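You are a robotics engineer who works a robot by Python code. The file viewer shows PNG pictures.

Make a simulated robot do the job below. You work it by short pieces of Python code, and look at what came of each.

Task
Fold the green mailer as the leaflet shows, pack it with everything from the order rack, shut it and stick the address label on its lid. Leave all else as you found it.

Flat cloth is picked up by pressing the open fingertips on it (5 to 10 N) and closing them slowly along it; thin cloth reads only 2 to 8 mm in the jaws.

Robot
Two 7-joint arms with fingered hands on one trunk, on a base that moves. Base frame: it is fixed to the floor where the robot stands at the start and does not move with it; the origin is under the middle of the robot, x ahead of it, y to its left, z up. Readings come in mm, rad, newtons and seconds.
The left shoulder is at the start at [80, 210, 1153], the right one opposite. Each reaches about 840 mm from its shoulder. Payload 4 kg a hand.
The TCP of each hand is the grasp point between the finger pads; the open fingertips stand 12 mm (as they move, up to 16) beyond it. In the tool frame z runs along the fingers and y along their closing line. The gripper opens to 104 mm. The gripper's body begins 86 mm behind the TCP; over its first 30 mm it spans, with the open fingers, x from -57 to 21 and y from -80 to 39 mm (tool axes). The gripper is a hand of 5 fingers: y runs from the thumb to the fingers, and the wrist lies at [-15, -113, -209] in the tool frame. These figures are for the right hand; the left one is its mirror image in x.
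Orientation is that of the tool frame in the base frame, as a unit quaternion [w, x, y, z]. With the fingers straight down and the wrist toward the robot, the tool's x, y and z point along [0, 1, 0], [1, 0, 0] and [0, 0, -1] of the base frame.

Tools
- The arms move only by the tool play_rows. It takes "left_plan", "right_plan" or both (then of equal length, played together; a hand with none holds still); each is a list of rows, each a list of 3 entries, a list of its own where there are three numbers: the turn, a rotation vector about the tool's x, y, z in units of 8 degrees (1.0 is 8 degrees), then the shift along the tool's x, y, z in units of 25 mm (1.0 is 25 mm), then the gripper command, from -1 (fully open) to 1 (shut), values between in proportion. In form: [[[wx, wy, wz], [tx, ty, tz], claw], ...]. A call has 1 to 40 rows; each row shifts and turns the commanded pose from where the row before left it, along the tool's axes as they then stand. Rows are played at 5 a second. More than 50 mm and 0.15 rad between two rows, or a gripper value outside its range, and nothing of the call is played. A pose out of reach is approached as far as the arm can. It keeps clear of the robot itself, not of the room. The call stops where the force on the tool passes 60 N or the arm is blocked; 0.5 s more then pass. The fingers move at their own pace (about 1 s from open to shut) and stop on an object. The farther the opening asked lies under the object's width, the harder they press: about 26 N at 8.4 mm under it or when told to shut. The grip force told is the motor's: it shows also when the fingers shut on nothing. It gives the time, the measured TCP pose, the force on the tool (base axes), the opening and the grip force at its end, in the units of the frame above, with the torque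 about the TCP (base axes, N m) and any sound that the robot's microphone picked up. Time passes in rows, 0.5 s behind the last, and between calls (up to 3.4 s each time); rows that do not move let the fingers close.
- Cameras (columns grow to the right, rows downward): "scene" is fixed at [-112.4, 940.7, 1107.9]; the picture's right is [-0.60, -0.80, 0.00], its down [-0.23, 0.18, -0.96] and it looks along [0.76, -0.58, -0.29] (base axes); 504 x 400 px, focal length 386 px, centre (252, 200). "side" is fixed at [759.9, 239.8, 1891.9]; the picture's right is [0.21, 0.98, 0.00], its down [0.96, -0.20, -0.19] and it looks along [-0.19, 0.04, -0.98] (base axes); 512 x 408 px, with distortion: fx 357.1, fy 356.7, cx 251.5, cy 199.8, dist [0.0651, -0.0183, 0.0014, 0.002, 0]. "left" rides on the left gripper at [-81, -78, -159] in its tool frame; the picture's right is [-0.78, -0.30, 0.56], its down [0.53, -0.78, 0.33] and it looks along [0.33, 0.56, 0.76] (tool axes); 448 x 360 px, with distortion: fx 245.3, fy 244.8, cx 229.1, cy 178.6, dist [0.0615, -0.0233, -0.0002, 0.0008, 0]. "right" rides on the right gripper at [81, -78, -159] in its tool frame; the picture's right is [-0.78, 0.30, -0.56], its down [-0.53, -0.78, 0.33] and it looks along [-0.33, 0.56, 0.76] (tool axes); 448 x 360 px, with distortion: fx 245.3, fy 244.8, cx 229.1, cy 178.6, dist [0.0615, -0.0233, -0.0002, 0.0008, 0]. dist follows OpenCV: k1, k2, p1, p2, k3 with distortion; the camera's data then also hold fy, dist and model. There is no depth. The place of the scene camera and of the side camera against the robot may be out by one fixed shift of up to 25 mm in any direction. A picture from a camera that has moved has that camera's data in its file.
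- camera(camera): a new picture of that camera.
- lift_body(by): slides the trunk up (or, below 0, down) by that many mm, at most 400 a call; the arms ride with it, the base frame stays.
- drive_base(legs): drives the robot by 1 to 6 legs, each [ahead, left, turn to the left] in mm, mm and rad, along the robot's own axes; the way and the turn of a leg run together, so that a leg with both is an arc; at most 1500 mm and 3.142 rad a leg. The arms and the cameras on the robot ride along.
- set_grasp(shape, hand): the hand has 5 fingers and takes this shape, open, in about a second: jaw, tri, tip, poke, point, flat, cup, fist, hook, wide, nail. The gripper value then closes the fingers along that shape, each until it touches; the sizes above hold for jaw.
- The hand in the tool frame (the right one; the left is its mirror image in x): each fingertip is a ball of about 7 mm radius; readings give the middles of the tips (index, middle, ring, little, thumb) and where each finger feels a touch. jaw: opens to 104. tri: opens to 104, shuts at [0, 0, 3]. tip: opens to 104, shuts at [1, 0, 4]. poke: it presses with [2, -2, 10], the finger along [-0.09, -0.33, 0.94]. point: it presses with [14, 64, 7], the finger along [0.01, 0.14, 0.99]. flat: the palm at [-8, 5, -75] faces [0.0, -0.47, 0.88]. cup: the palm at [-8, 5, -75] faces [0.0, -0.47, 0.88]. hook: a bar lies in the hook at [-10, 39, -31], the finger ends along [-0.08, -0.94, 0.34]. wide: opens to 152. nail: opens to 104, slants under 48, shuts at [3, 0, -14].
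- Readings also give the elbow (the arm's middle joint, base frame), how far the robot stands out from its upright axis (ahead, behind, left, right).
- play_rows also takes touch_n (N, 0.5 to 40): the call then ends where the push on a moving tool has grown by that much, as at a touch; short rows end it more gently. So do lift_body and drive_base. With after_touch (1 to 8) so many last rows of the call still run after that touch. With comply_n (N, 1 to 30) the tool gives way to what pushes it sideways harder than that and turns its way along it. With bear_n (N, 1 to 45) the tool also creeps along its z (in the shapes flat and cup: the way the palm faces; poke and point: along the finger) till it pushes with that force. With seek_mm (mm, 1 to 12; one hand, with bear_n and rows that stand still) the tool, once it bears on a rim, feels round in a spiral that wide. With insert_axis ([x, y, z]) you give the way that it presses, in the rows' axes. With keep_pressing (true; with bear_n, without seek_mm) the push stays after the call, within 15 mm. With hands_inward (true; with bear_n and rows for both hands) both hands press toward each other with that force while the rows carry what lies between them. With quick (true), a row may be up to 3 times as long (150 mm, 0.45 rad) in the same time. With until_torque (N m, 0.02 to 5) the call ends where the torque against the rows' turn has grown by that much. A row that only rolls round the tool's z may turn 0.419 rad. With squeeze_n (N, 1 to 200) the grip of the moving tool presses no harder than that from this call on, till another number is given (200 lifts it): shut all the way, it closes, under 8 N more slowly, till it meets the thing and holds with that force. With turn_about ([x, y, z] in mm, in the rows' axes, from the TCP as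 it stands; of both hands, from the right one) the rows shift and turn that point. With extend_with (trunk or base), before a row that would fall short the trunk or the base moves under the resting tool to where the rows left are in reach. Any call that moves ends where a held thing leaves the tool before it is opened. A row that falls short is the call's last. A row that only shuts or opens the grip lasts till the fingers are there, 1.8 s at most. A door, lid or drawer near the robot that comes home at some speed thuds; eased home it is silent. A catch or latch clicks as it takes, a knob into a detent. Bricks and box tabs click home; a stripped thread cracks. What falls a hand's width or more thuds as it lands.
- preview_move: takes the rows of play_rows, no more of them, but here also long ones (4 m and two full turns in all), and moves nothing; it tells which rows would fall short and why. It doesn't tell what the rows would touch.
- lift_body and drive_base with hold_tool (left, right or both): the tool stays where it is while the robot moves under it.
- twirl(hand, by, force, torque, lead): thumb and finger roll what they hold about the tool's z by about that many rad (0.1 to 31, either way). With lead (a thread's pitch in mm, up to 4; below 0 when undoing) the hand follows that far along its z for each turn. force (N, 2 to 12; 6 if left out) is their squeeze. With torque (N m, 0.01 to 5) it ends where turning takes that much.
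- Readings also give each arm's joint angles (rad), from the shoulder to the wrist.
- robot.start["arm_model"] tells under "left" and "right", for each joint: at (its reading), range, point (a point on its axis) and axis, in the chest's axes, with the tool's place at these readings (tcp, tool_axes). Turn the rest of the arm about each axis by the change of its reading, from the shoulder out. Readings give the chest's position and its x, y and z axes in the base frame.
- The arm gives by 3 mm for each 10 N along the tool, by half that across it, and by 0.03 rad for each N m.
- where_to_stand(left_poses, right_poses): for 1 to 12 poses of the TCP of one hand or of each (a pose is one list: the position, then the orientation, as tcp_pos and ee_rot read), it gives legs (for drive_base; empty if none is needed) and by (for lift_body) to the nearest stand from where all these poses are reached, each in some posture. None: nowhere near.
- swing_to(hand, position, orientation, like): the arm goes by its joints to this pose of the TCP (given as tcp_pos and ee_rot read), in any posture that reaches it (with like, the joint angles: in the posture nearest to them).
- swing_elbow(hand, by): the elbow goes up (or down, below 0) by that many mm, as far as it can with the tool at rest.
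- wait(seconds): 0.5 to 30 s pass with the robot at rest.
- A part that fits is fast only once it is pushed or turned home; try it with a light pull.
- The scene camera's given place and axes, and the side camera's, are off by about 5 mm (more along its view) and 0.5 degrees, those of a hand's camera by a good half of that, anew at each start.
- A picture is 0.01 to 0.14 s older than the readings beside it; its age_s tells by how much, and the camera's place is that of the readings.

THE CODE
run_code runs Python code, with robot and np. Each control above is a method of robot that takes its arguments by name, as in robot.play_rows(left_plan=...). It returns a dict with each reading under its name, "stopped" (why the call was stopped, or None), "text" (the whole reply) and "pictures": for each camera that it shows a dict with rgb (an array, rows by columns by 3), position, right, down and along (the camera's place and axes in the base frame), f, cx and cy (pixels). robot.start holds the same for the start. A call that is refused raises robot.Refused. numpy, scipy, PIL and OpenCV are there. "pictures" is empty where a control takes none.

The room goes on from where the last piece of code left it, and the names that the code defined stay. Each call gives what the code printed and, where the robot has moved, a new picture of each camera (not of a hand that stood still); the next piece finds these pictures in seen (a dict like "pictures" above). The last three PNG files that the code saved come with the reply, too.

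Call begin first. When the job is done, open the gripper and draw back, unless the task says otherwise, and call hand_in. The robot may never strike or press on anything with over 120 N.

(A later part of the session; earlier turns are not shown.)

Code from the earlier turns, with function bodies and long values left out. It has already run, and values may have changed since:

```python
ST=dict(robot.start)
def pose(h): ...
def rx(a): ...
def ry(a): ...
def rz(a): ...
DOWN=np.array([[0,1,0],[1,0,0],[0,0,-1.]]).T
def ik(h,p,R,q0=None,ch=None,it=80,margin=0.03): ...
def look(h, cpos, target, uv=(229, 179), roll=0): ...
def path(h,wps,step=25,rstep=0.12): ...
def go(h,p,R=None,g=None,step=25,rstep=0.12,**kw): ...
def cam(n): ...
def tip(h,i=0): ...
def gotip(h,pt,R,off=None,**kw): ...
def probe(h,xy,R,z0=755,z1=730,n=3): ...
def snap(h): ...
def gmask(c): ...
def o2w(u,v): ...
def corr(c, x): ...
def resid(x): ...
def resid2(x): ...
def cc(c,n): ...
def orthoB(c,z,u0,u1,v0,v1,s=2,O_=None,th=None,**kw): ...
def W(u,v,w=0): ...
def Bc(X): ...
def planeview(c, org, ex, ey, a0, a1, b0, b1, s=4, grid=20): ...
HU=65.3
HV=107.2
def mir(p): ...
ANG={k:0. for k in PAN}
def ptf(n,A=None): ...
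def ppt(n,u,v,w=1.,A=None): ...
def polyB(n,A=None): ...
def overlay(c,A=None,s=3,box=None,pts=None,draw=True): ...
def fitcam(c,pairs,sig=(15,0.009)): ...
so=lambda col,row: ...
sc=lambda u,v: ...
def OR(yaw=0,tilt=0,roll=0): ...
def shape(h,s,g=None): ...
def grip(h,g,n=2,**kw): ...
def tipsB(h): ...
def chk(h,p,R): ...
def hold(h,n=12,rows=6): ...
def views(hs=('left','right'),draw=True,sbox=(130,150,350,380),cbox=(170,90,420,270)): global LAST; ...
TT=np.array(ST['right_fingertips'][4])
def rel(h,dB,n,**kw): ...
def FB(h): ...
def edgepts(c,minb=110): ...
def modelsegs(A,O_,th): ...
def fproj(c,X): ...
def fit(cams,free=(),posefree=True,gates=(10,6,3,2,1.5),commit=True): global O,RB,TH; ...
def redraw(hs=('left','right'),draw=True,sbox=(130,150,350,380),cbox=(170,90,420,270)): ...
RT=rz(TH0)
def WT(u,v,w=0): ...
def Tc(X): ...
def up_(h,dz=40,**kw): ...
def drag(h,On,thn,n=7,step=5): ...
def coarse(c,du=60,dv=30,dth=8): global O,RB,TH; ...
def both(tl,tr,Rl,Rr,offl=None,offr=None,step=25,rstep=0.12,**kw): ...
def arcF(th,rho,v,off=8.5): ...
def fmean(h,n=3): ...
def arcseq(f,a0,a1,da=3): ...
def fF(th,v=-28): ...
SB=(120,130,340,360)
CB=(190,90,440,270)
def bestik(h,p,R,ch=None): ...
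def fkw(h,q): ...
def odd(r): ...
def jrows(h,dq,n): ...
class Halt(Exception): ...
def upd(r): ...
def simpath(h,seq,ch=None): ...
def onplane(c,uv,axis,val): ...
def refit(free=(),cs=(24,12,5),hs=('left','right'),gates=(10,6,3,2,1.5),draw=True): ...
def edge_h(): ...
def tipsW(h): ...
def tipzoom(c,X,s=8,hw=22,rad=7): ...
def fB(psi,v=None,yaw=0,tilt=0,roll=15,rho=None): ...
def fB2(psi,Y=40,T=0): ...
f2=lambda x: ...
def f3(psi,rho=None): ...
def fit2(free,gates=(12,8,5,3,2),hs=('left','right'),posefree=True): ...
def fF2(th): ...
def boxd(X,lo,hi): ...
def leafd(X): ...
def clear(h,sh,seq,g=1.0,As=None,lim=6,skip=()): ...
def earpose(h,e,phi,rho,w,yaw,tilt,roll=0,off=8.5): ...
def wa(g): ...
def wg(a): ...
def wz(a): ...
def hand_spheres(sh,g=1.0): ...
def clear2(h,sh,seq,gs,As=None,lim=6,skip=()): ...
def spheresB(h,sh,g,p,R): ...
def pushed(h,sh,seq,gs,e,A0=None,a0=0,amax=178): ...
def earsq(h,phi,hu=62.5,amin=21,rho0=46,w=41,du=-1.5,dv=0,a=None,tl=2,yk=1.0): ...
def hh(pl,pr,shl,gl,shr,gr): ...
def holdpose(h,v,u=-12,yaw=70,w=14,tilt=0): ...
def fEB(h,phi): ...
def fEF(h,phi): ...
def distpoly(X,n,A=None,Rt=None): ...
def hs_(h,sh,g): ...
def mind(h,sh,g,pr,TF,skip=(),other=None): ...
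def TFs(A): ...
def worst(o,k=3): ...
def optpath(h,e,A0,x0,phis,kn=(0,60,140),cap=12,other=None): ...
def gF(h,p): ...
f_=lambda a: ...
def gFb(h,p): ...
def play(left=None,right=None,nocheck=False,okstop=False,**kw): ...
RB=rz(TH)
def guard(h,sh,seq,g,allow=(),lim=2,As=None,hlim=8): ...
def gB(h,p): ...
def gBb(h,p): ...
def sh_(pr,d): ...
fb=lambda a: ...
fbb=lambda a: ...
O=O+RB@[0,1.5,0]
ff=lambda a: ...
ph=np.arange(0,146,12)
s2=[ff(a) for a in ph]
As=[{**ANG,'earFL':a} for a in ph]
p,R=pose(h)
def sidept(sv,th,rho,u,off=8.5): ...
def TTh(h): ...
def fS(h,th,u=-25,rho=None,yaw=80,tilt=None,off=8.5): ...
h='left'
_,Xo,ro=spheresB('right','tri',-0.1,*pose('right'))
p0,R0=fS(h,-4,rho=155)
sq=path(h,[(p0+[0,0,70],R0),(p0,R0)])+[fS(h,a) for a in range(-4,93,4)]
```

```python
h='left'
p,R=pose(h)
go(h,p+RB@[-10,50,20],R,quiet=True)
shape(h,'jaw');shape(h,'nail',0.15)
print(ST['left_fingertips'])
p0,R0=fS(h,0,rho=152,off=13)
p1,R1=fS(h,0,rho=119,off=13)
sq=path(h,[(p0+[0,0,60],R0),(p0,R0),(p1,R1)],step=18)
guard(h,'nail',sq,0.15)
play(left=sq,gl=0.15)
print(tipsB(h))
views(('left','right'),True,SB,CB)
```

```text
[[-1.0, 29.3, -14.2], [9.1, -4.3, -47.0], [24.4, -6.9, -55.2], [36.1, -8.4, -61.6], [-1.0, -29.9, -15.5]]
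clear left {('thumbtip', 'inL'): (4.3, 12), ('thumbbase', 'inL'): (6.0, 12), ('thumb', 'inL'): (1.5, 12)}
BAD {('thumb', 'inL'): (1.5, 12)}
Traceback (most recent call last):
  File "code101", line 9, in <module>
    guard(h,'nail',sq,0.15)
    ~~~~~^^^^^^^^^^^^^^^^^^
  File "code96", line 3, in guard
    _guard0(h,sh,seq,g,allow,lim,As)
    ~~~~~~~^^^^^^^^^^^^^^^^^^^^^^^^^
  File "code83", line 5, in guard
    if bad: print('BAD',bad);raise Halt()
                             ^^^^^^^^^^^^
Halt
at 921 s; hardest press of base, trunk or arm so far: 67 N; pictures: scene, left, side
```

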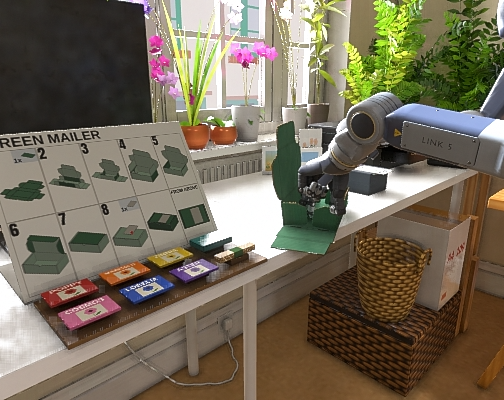

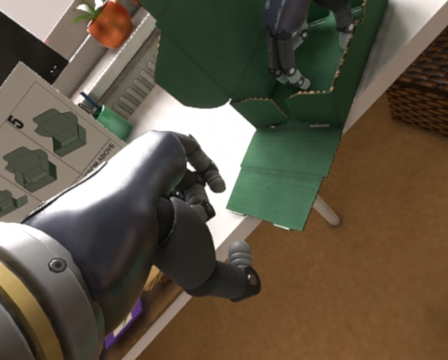

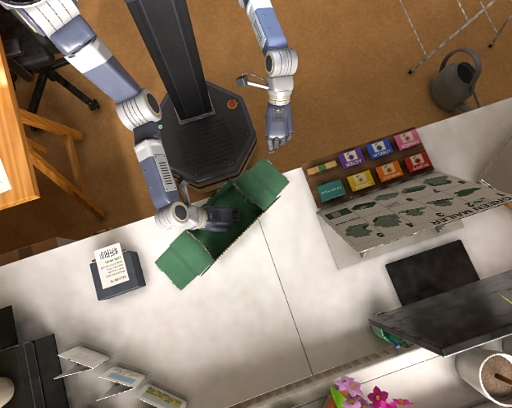

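```python
h='left'
p0,R0=fS(h,0,rho=152,off=12)
p1,R1=fS(h,0,rho=122,off=12)
sq=path(h,[(p0+[0,0,60],R0),(p0,R0),(p1,R1)],step=18)
guard(h,'nail',sq,0.15)
play(left=sq,gl=0.15)
print(tipsB(h))
views(('left','right'),True,SB,CB)
```

```text
clear left {('thumbtip', 'inL'): (3.3, 12), ('thumb', 'inL'): (4.2, 12)}
  hands (109.0, 'f0', 'f0', 12)
t=923.9 stop=None
 left p=[462.4, 351.4, 727.0] F=[0.2, -0.1, -1.0] T=[-0.02, 0.04, -0.01] w=44.2 ff=0.0
  right_still pressing with: 22
  right_touch: [[13.1, 35.8, 11.1], [-11.7, 33.7, 11.2], None, None, [5.4, -42.7, 10.7]]
  left joints allow a turn about the tool's z of: [1.571, -0.698]
  hardest press of base, trunk or arm so far: 67 N
  stops so far: 6, the hardest at 64 N
  err left [-1.43 -0.28  0.16] [ 0.02  0.07 -0.01]
[[-17.24 179.87  20.15]
 [-15.24 226.79  30.2 ]
 [ -1.3  235.89  35.77]
 [  9.42 242.51  40.4 ]
 [-26.09 230.02 -10.07]]
at 924 s; hardest press of base, trunk or arm so far: 67 N; pictures: scene, left, side, a.png, b.png
```

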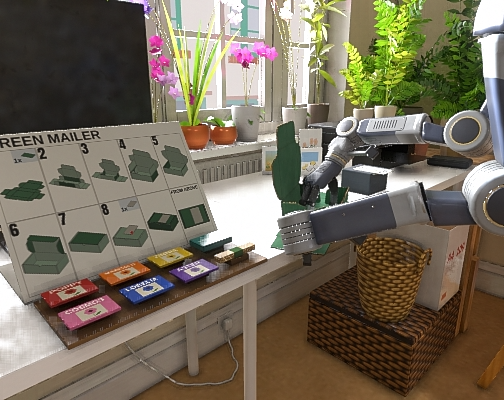

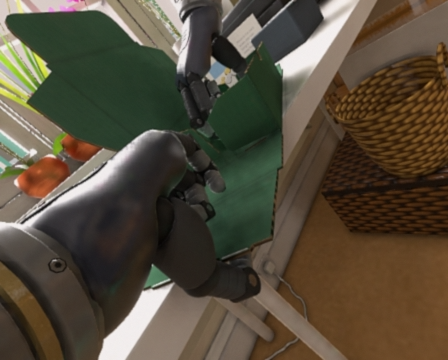

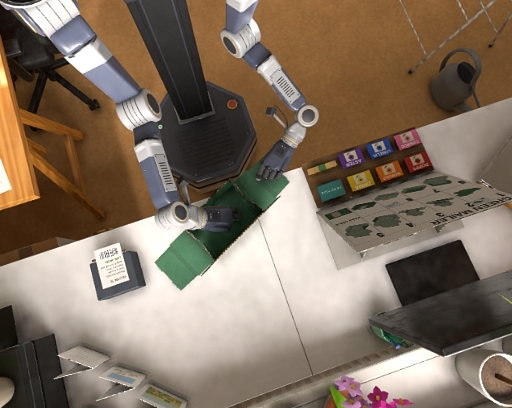

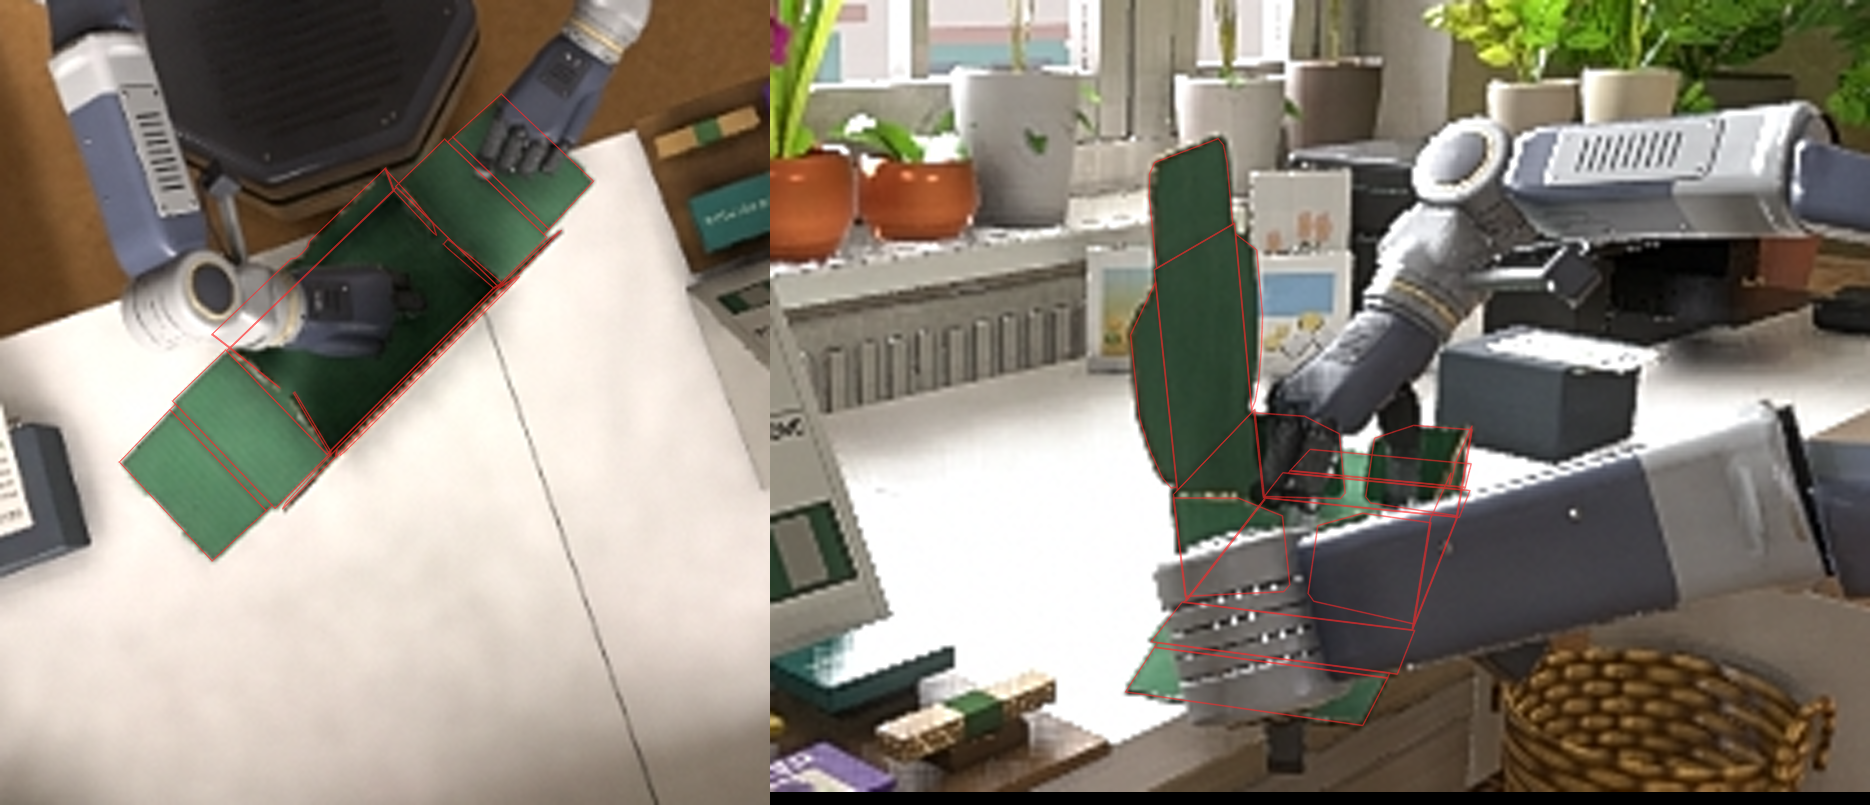

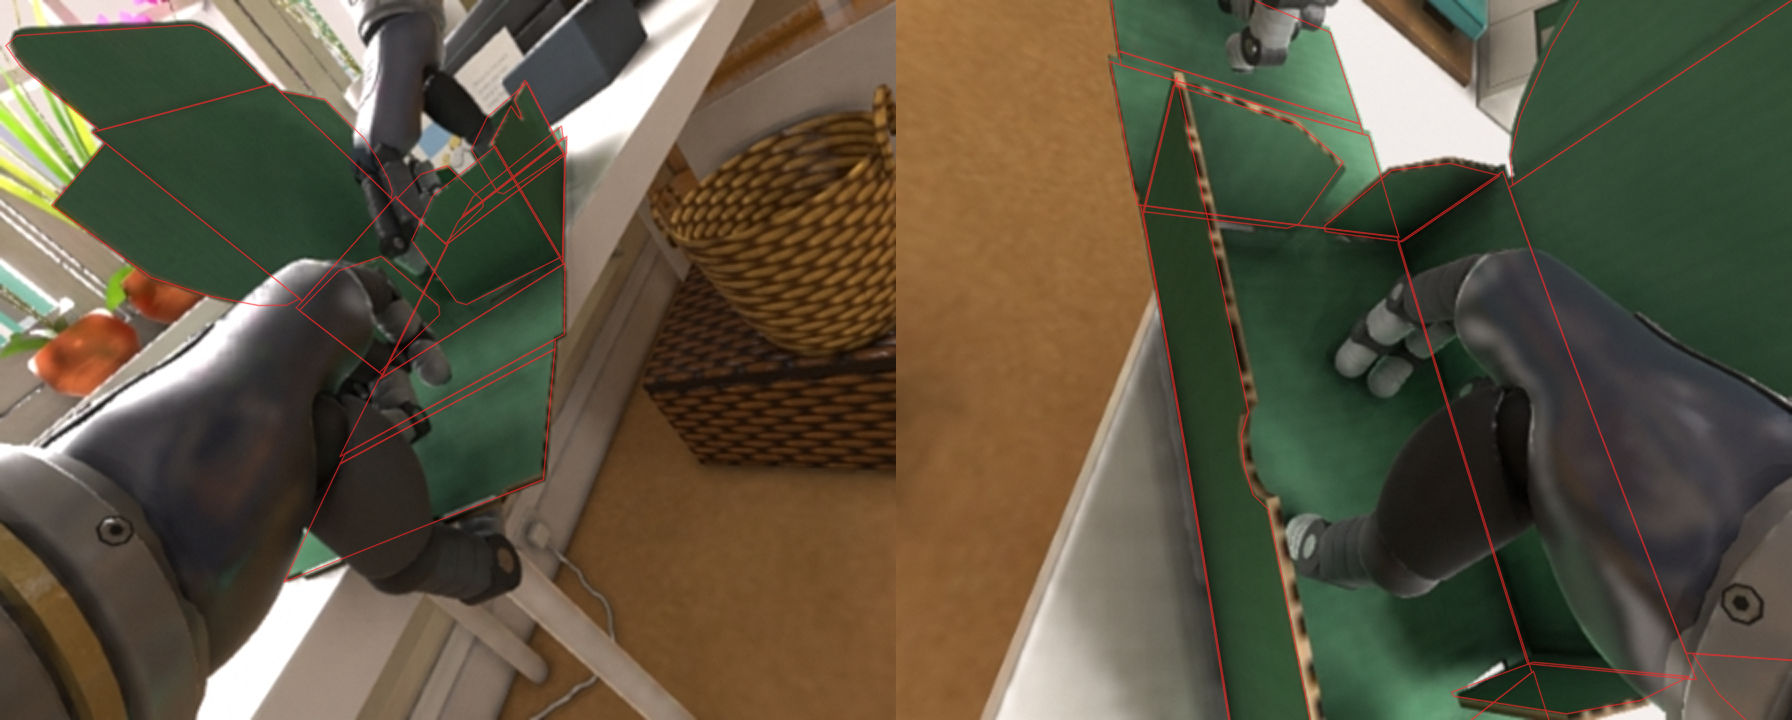

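```python
h='left'
fs=lambda a:fS(h,a,rho=np.interp(a,[0,15,90],[121,118,114]))
for a0,a1 in((-2,15),(15,45)):
    play(left=arcseq(fs,a0,a1,3),quiet=True);print(a1,tipsB(h)[4],FB(h),ST.get('left_touch'))
ANG['sideL']=45
fit2(('sideL','rollL','back','front'))
```

```text
15 [-23.5  222.93  24.48] [-0.15  1.05 -0.4 ] [None, None, None, None, [-2.5, -25.1, -19.4]]
45 [-25.22 194.64  77.  ] [-0.59  1.1  -0.8 ] [None, None, None, None, [-3.6, -24.3, -17.7]]
fit [585.58 198.01  33.54] {'sideL': 42.0, 'rollL': 6.1, 'back': 82.6, 'front': 85.0} rms 0.83 [440, 414, 532, 650]
T [-86.08 -17.43   0.  ] 33.53721874190481
at 928 s; hardest press of base, trunk or arm so far: 67 N; pictures: scene, left, side, a.png, b.png
```

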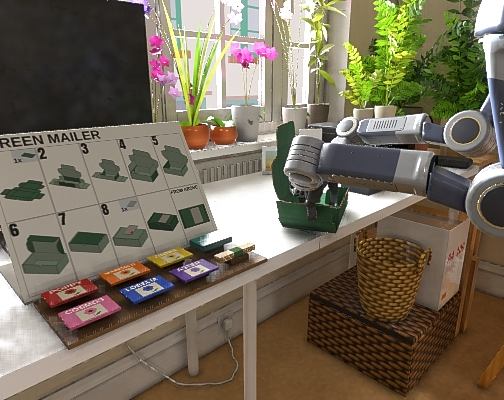

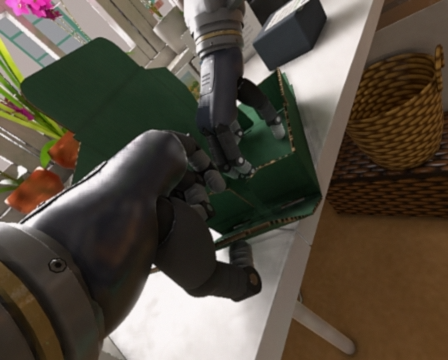

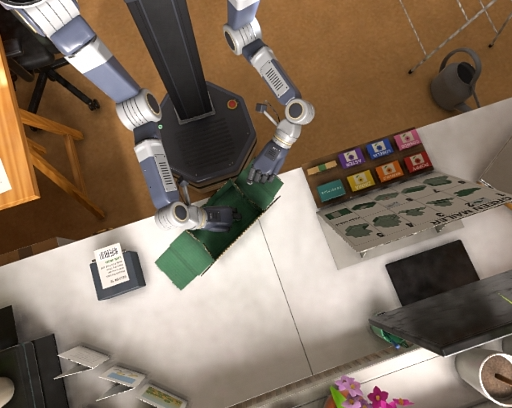

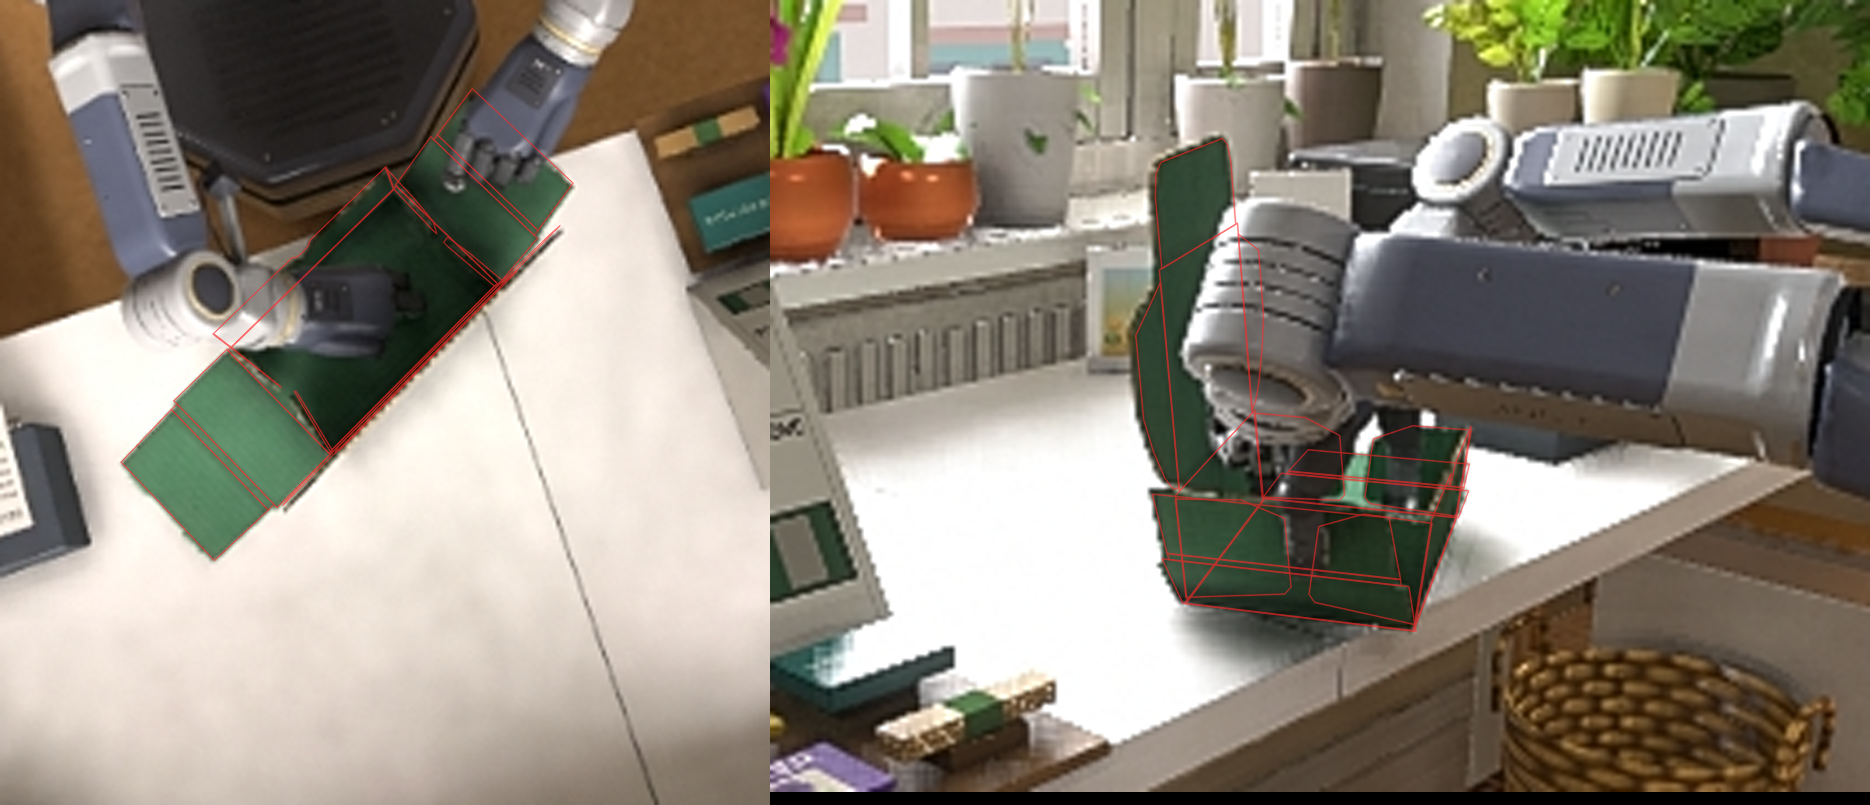

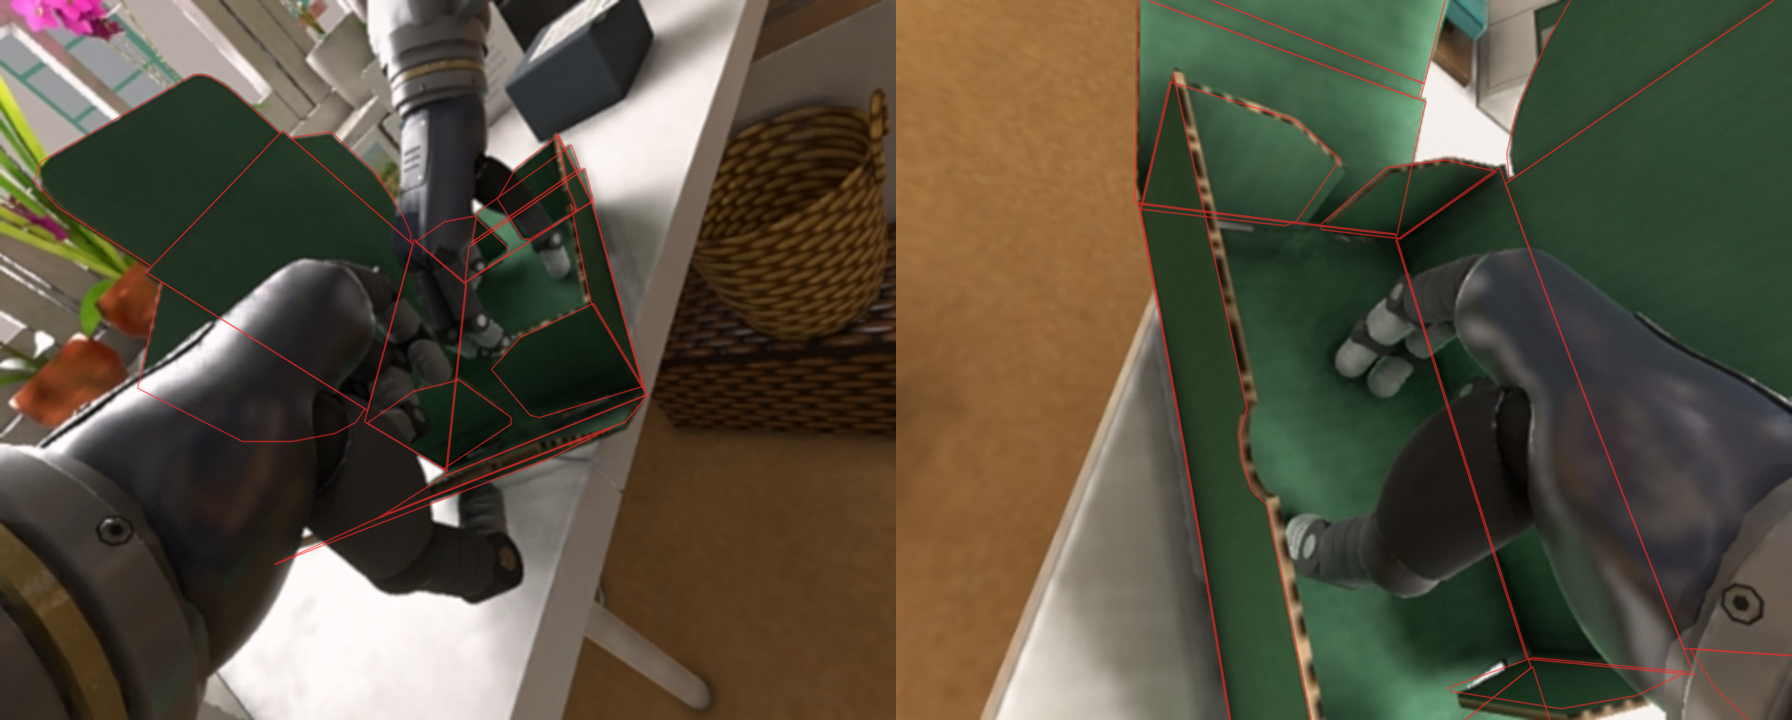

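```python
h='left'
sq=arcseq(fs,45,92,3)
guard(h,'nail',sq,0.15,allow=('inL',),As=[{**ANG,'sideL':min(a,90),'rollL':3} for a in np.linspace(48,92,len(sq))],hlim=6)
play(left=sq[:10],quiet=True);print(tipsB(h)[4],FB(h),ST.get('left_touch'))
play(left=sq[10:],quiet=True);print(tipsB(h)[4],FB(h),ST.get('left_touch'))
ANG['sideL']=88
fit2(('sideL','rollL','back','front'))
```

```text
clear left {('thumbtip', 'inL'): (-1.6, 15), ('f2', 'inL'): (5.5, 14)}
  hands (10.5, 'f0', 'palm', 15)
[-24.51 146.77 108.6 ] [ 0.25  0.92 -0.1 ] [None, None, None, None, [-2.8, -23.0, -15.1]]
[-23.99 110.76 115.8 ] [-0.11  0.91 -1.  ] [None, None, None, None, [-4.8, -24.7, -10.0]]
fit [586.47 198.17  32.45] {'sideL': 85.3, 'rollL': 6.4, 'back': 82.4, 'front': 85.2} rms 0.84 [357, 441, 475, 257]
T [-85.18 -17.37   0.  ] 32.45459378735365
at 932 s; hardest press of base, trunk or arm so far: 67 N; pictures: scene, left, side, a.png, b.png
```

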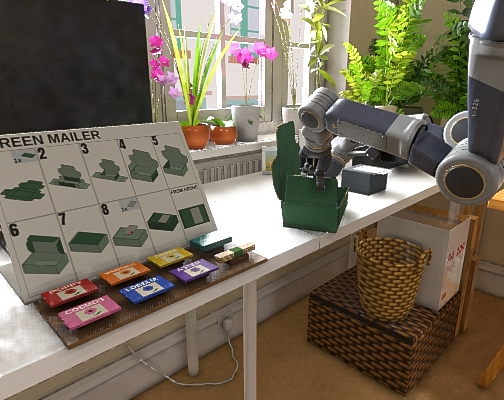

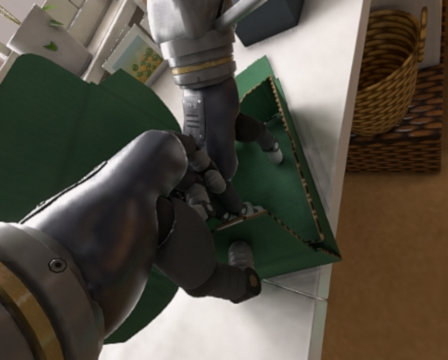

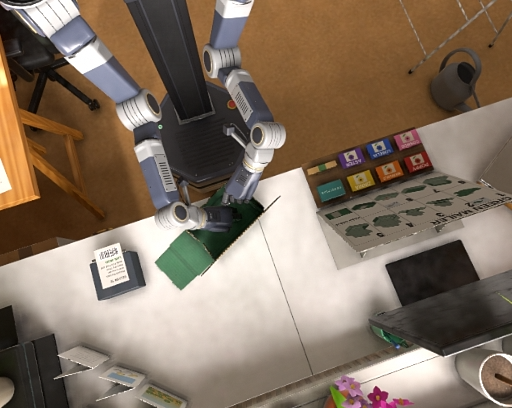

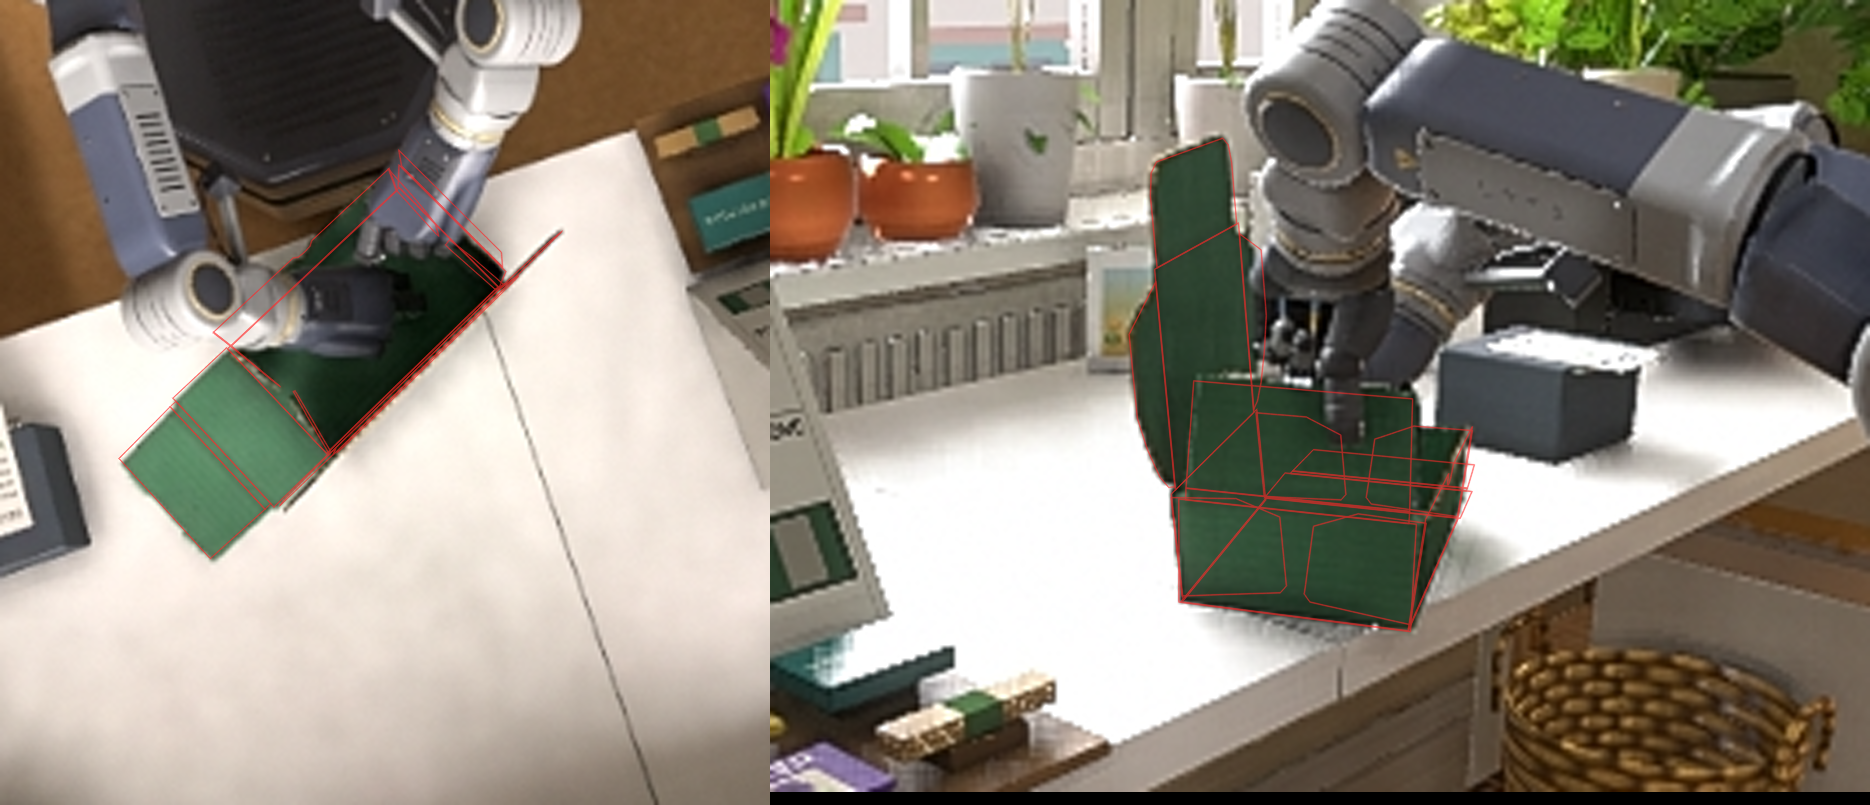

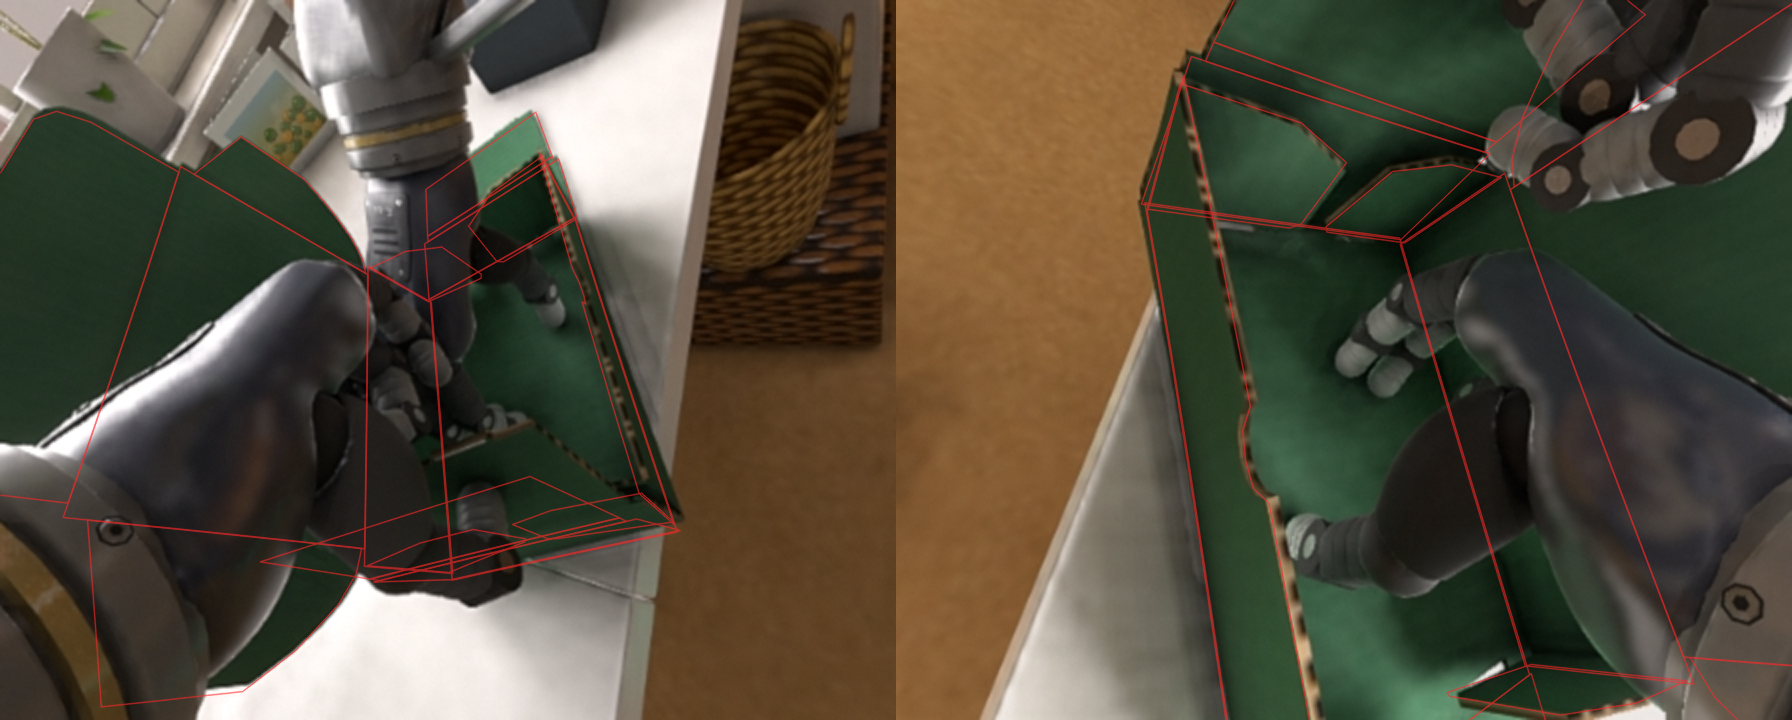

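```python
h='left'
play(left=[fs(93)]*2+arcseq(fs,93,45,4),quiet=True);print(tipsB(h)[4],FB(h),ST.get('left_touch'))
ANG['sideL']=52;ANG['rollL']=2
p,R=pose(h)
sq=path(h,[(p+RB@[0,32,22],R),(p+RB@[-15,55,60],R)],step=12)
guard(h,'nail',sq,0.15,lim=-5)
play(left=sq,quiet=True);print(FB(h),ST.get('left_touch'))
fit2(('sideL','rollL','back','front'))
```

```text
[-26.92 198.34  75.39] [-0.37  0.35 -0.6 ] None
clear left {('f1', 'inL'): (-3.9, 0), ('f2', 'inL'): (0.0, 0)}
  hands (91.5, 'f0', 'palm', 0)
[-0.05 -0.44 -0.1 ] None
fit [585.73 198.04  33.28] {'sideL': 50.2, 'rollL': -0.4, 'back': 82.5, 'front': 85.3} rms 0.87 [441, 423, 359, 541]
T [-85.93 -17.42   0.  ] 33.28250896991702
at 937 s; hardest press of base, trunk or arm so far: 67 N; pictures: scene, left, side, a.png, b.png
```

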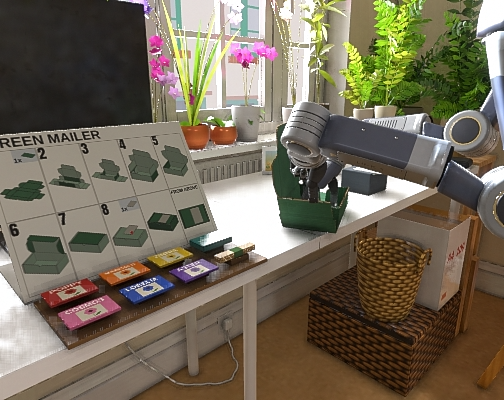

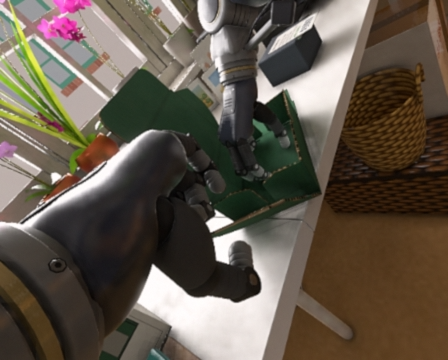

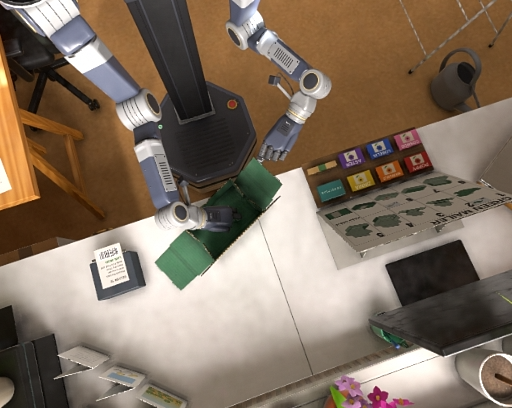

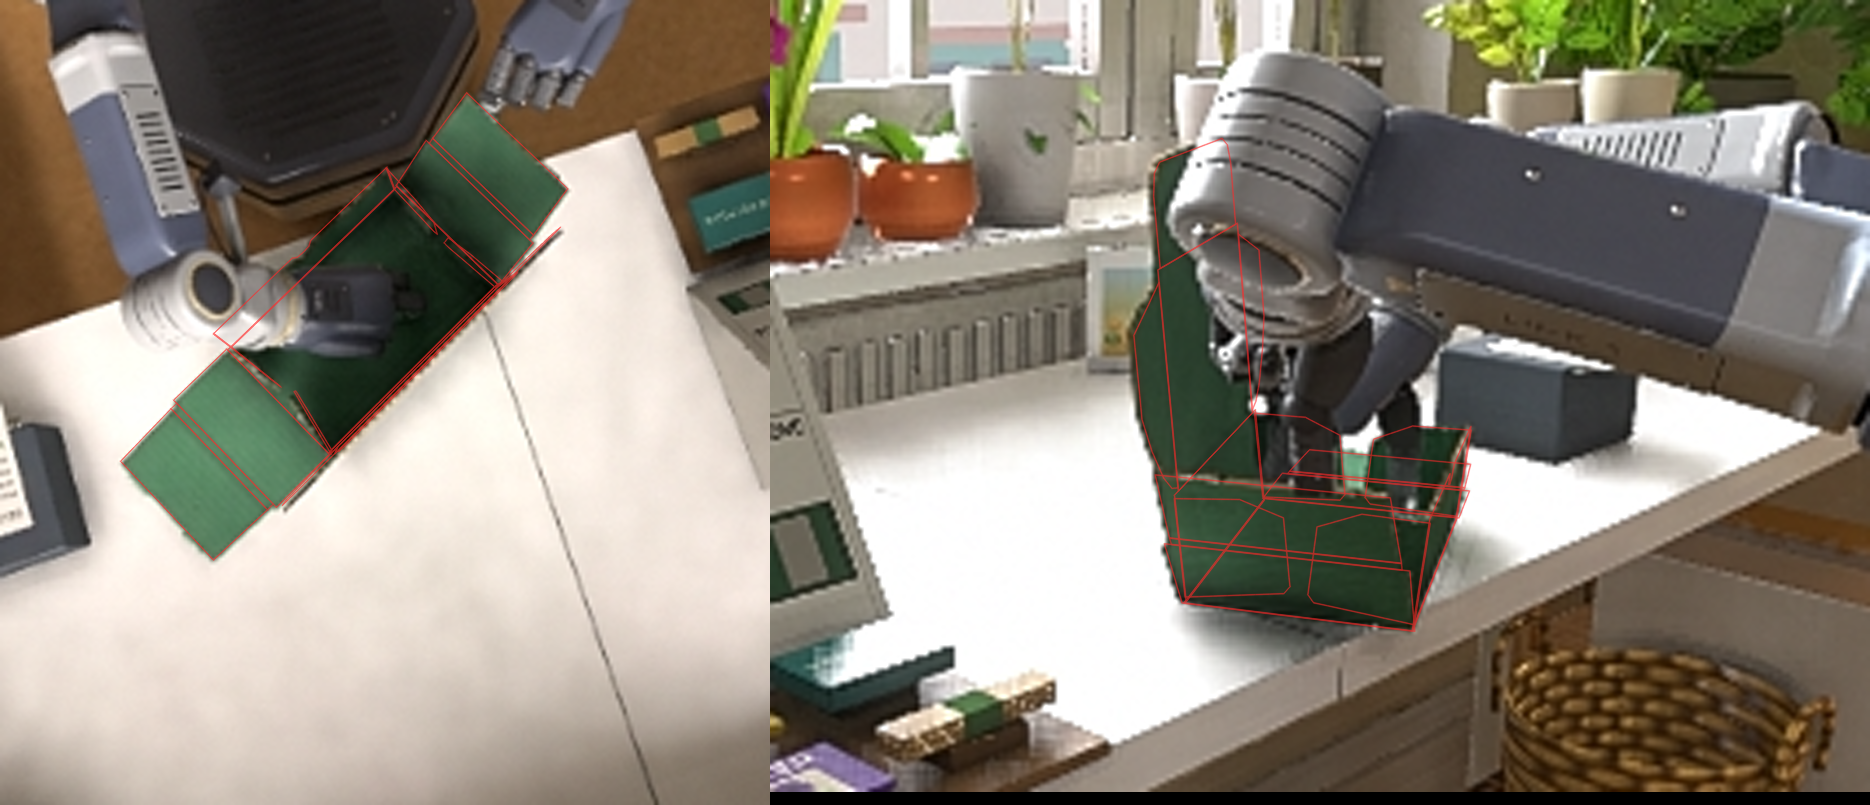

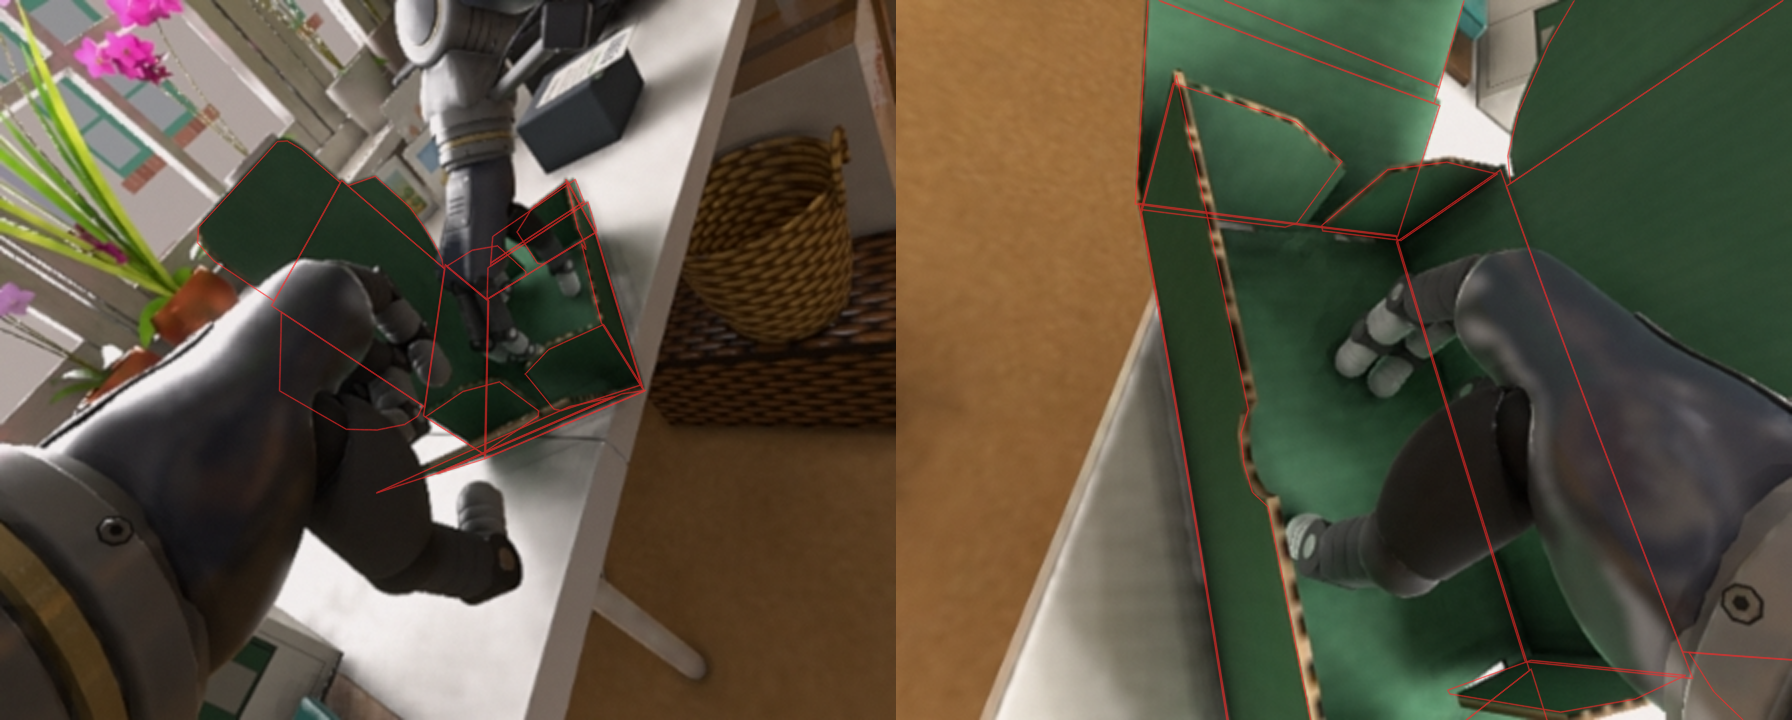

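```python
def unhold(h,dz=18):
    p,R=pose(h);t=p+[0,0,dz]
    for i in range(3):
        go(h,t,R,step=9,quiet=True,okstop=True)
        if np.linalg.norm(pose(h)[0]-t)<4: return
    raise Halt()
h='right'
unhold(h)
p,R=pose(h)
sq=path(h,[(p+RB@[-3,0,45],R),(p+RB@[-10,-10,95],R),(WT(-190,-200,150),RT@rz(25)@DOWN@rx(-5))],step=25)
guard(h,'tri',sq,-0.1)
play(right=sq)
h='left'
p,R=pose(h)
go(h,p+RB@[-30,0,30],R,quiet=True)
shape(h,'jaw',0.4)
def wallpose(h,v,w=42,ang=None,tilt=0):
    a=np.radians(ANG['front'] if ang is None else ang)
    return (W(-HU-w/np.tan(a),v,w),OR(0,tilt))
p1,R1=wallpose(h,28)
sq=path(h,[(p1+RB@[-30,40,120],R1),(p1+[0,0,60],R1),(p1,R1)])
guard(h,'jaw',sq,0.4)
print(simpath(h,sq))
play(left=sq,gl=0.4)
fit2(('sideL','back','front'))
```

```text
stopped: stopped in row 2 (right hand): the held thing left the tool; the commanded pose is now the measured one
clear right {}
  hands (137.6, 'f0', 'f0', 4)
t=942.6 stop=None
 right p=[505.1, 6.0, 886.8] F=[0.0, 0.4, 0.4] T=[0.01, 0.0, 0.0] w=56.8 ff=0.0
  right joints allow a turn about the tool's z of: [4.189, -0.873]
  hardest press of base, trunk or arm so far: 67 N
  stops so far: 6, the hardest at 64 N
  err right [0.41 1.86 2.4 ] [-0.03 -0.49  0.13]
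clear left {}
  hands (18.6, 'cam', 'palm', 17)
(np.float64(-1.0310921150955645), np.float64(0.23344413375563122), np.float64(0.15233645350333497), array([-0.89,  0.37,  0.15,  1.26, -0.66, -1.4 ,  1.24]))
t=951.3 stop=None
 left p=[513.0, 184.8, 775.9] F=[0.2, 0.2, 0.0] T=[0.0, -0.02, 0.02] w=30.0 ff=0.1
  left joints allow a turn about the tool's z of: [3.316, -1.571]
  hardest press of base, trunk or arm so far: 67 N
  stops so far: 6, the hardest at 64 N
  err left [ 0.11  1.08 -0.5 ] [ 0.05  0.1  -0.  ]
fit [587.29 196.07  33.54] {'sideL': 50.1, 'back': 82.3, 'front': 84.4} rms 0.87 [548, 507, 908, 542]
T [-84.62 -19.56   0.  ] 33.53972659720948
at 951 s; hardest press of base, trunk or arm so far: 67 N; pictures: scene, right, left, side, a.png, b.png
```

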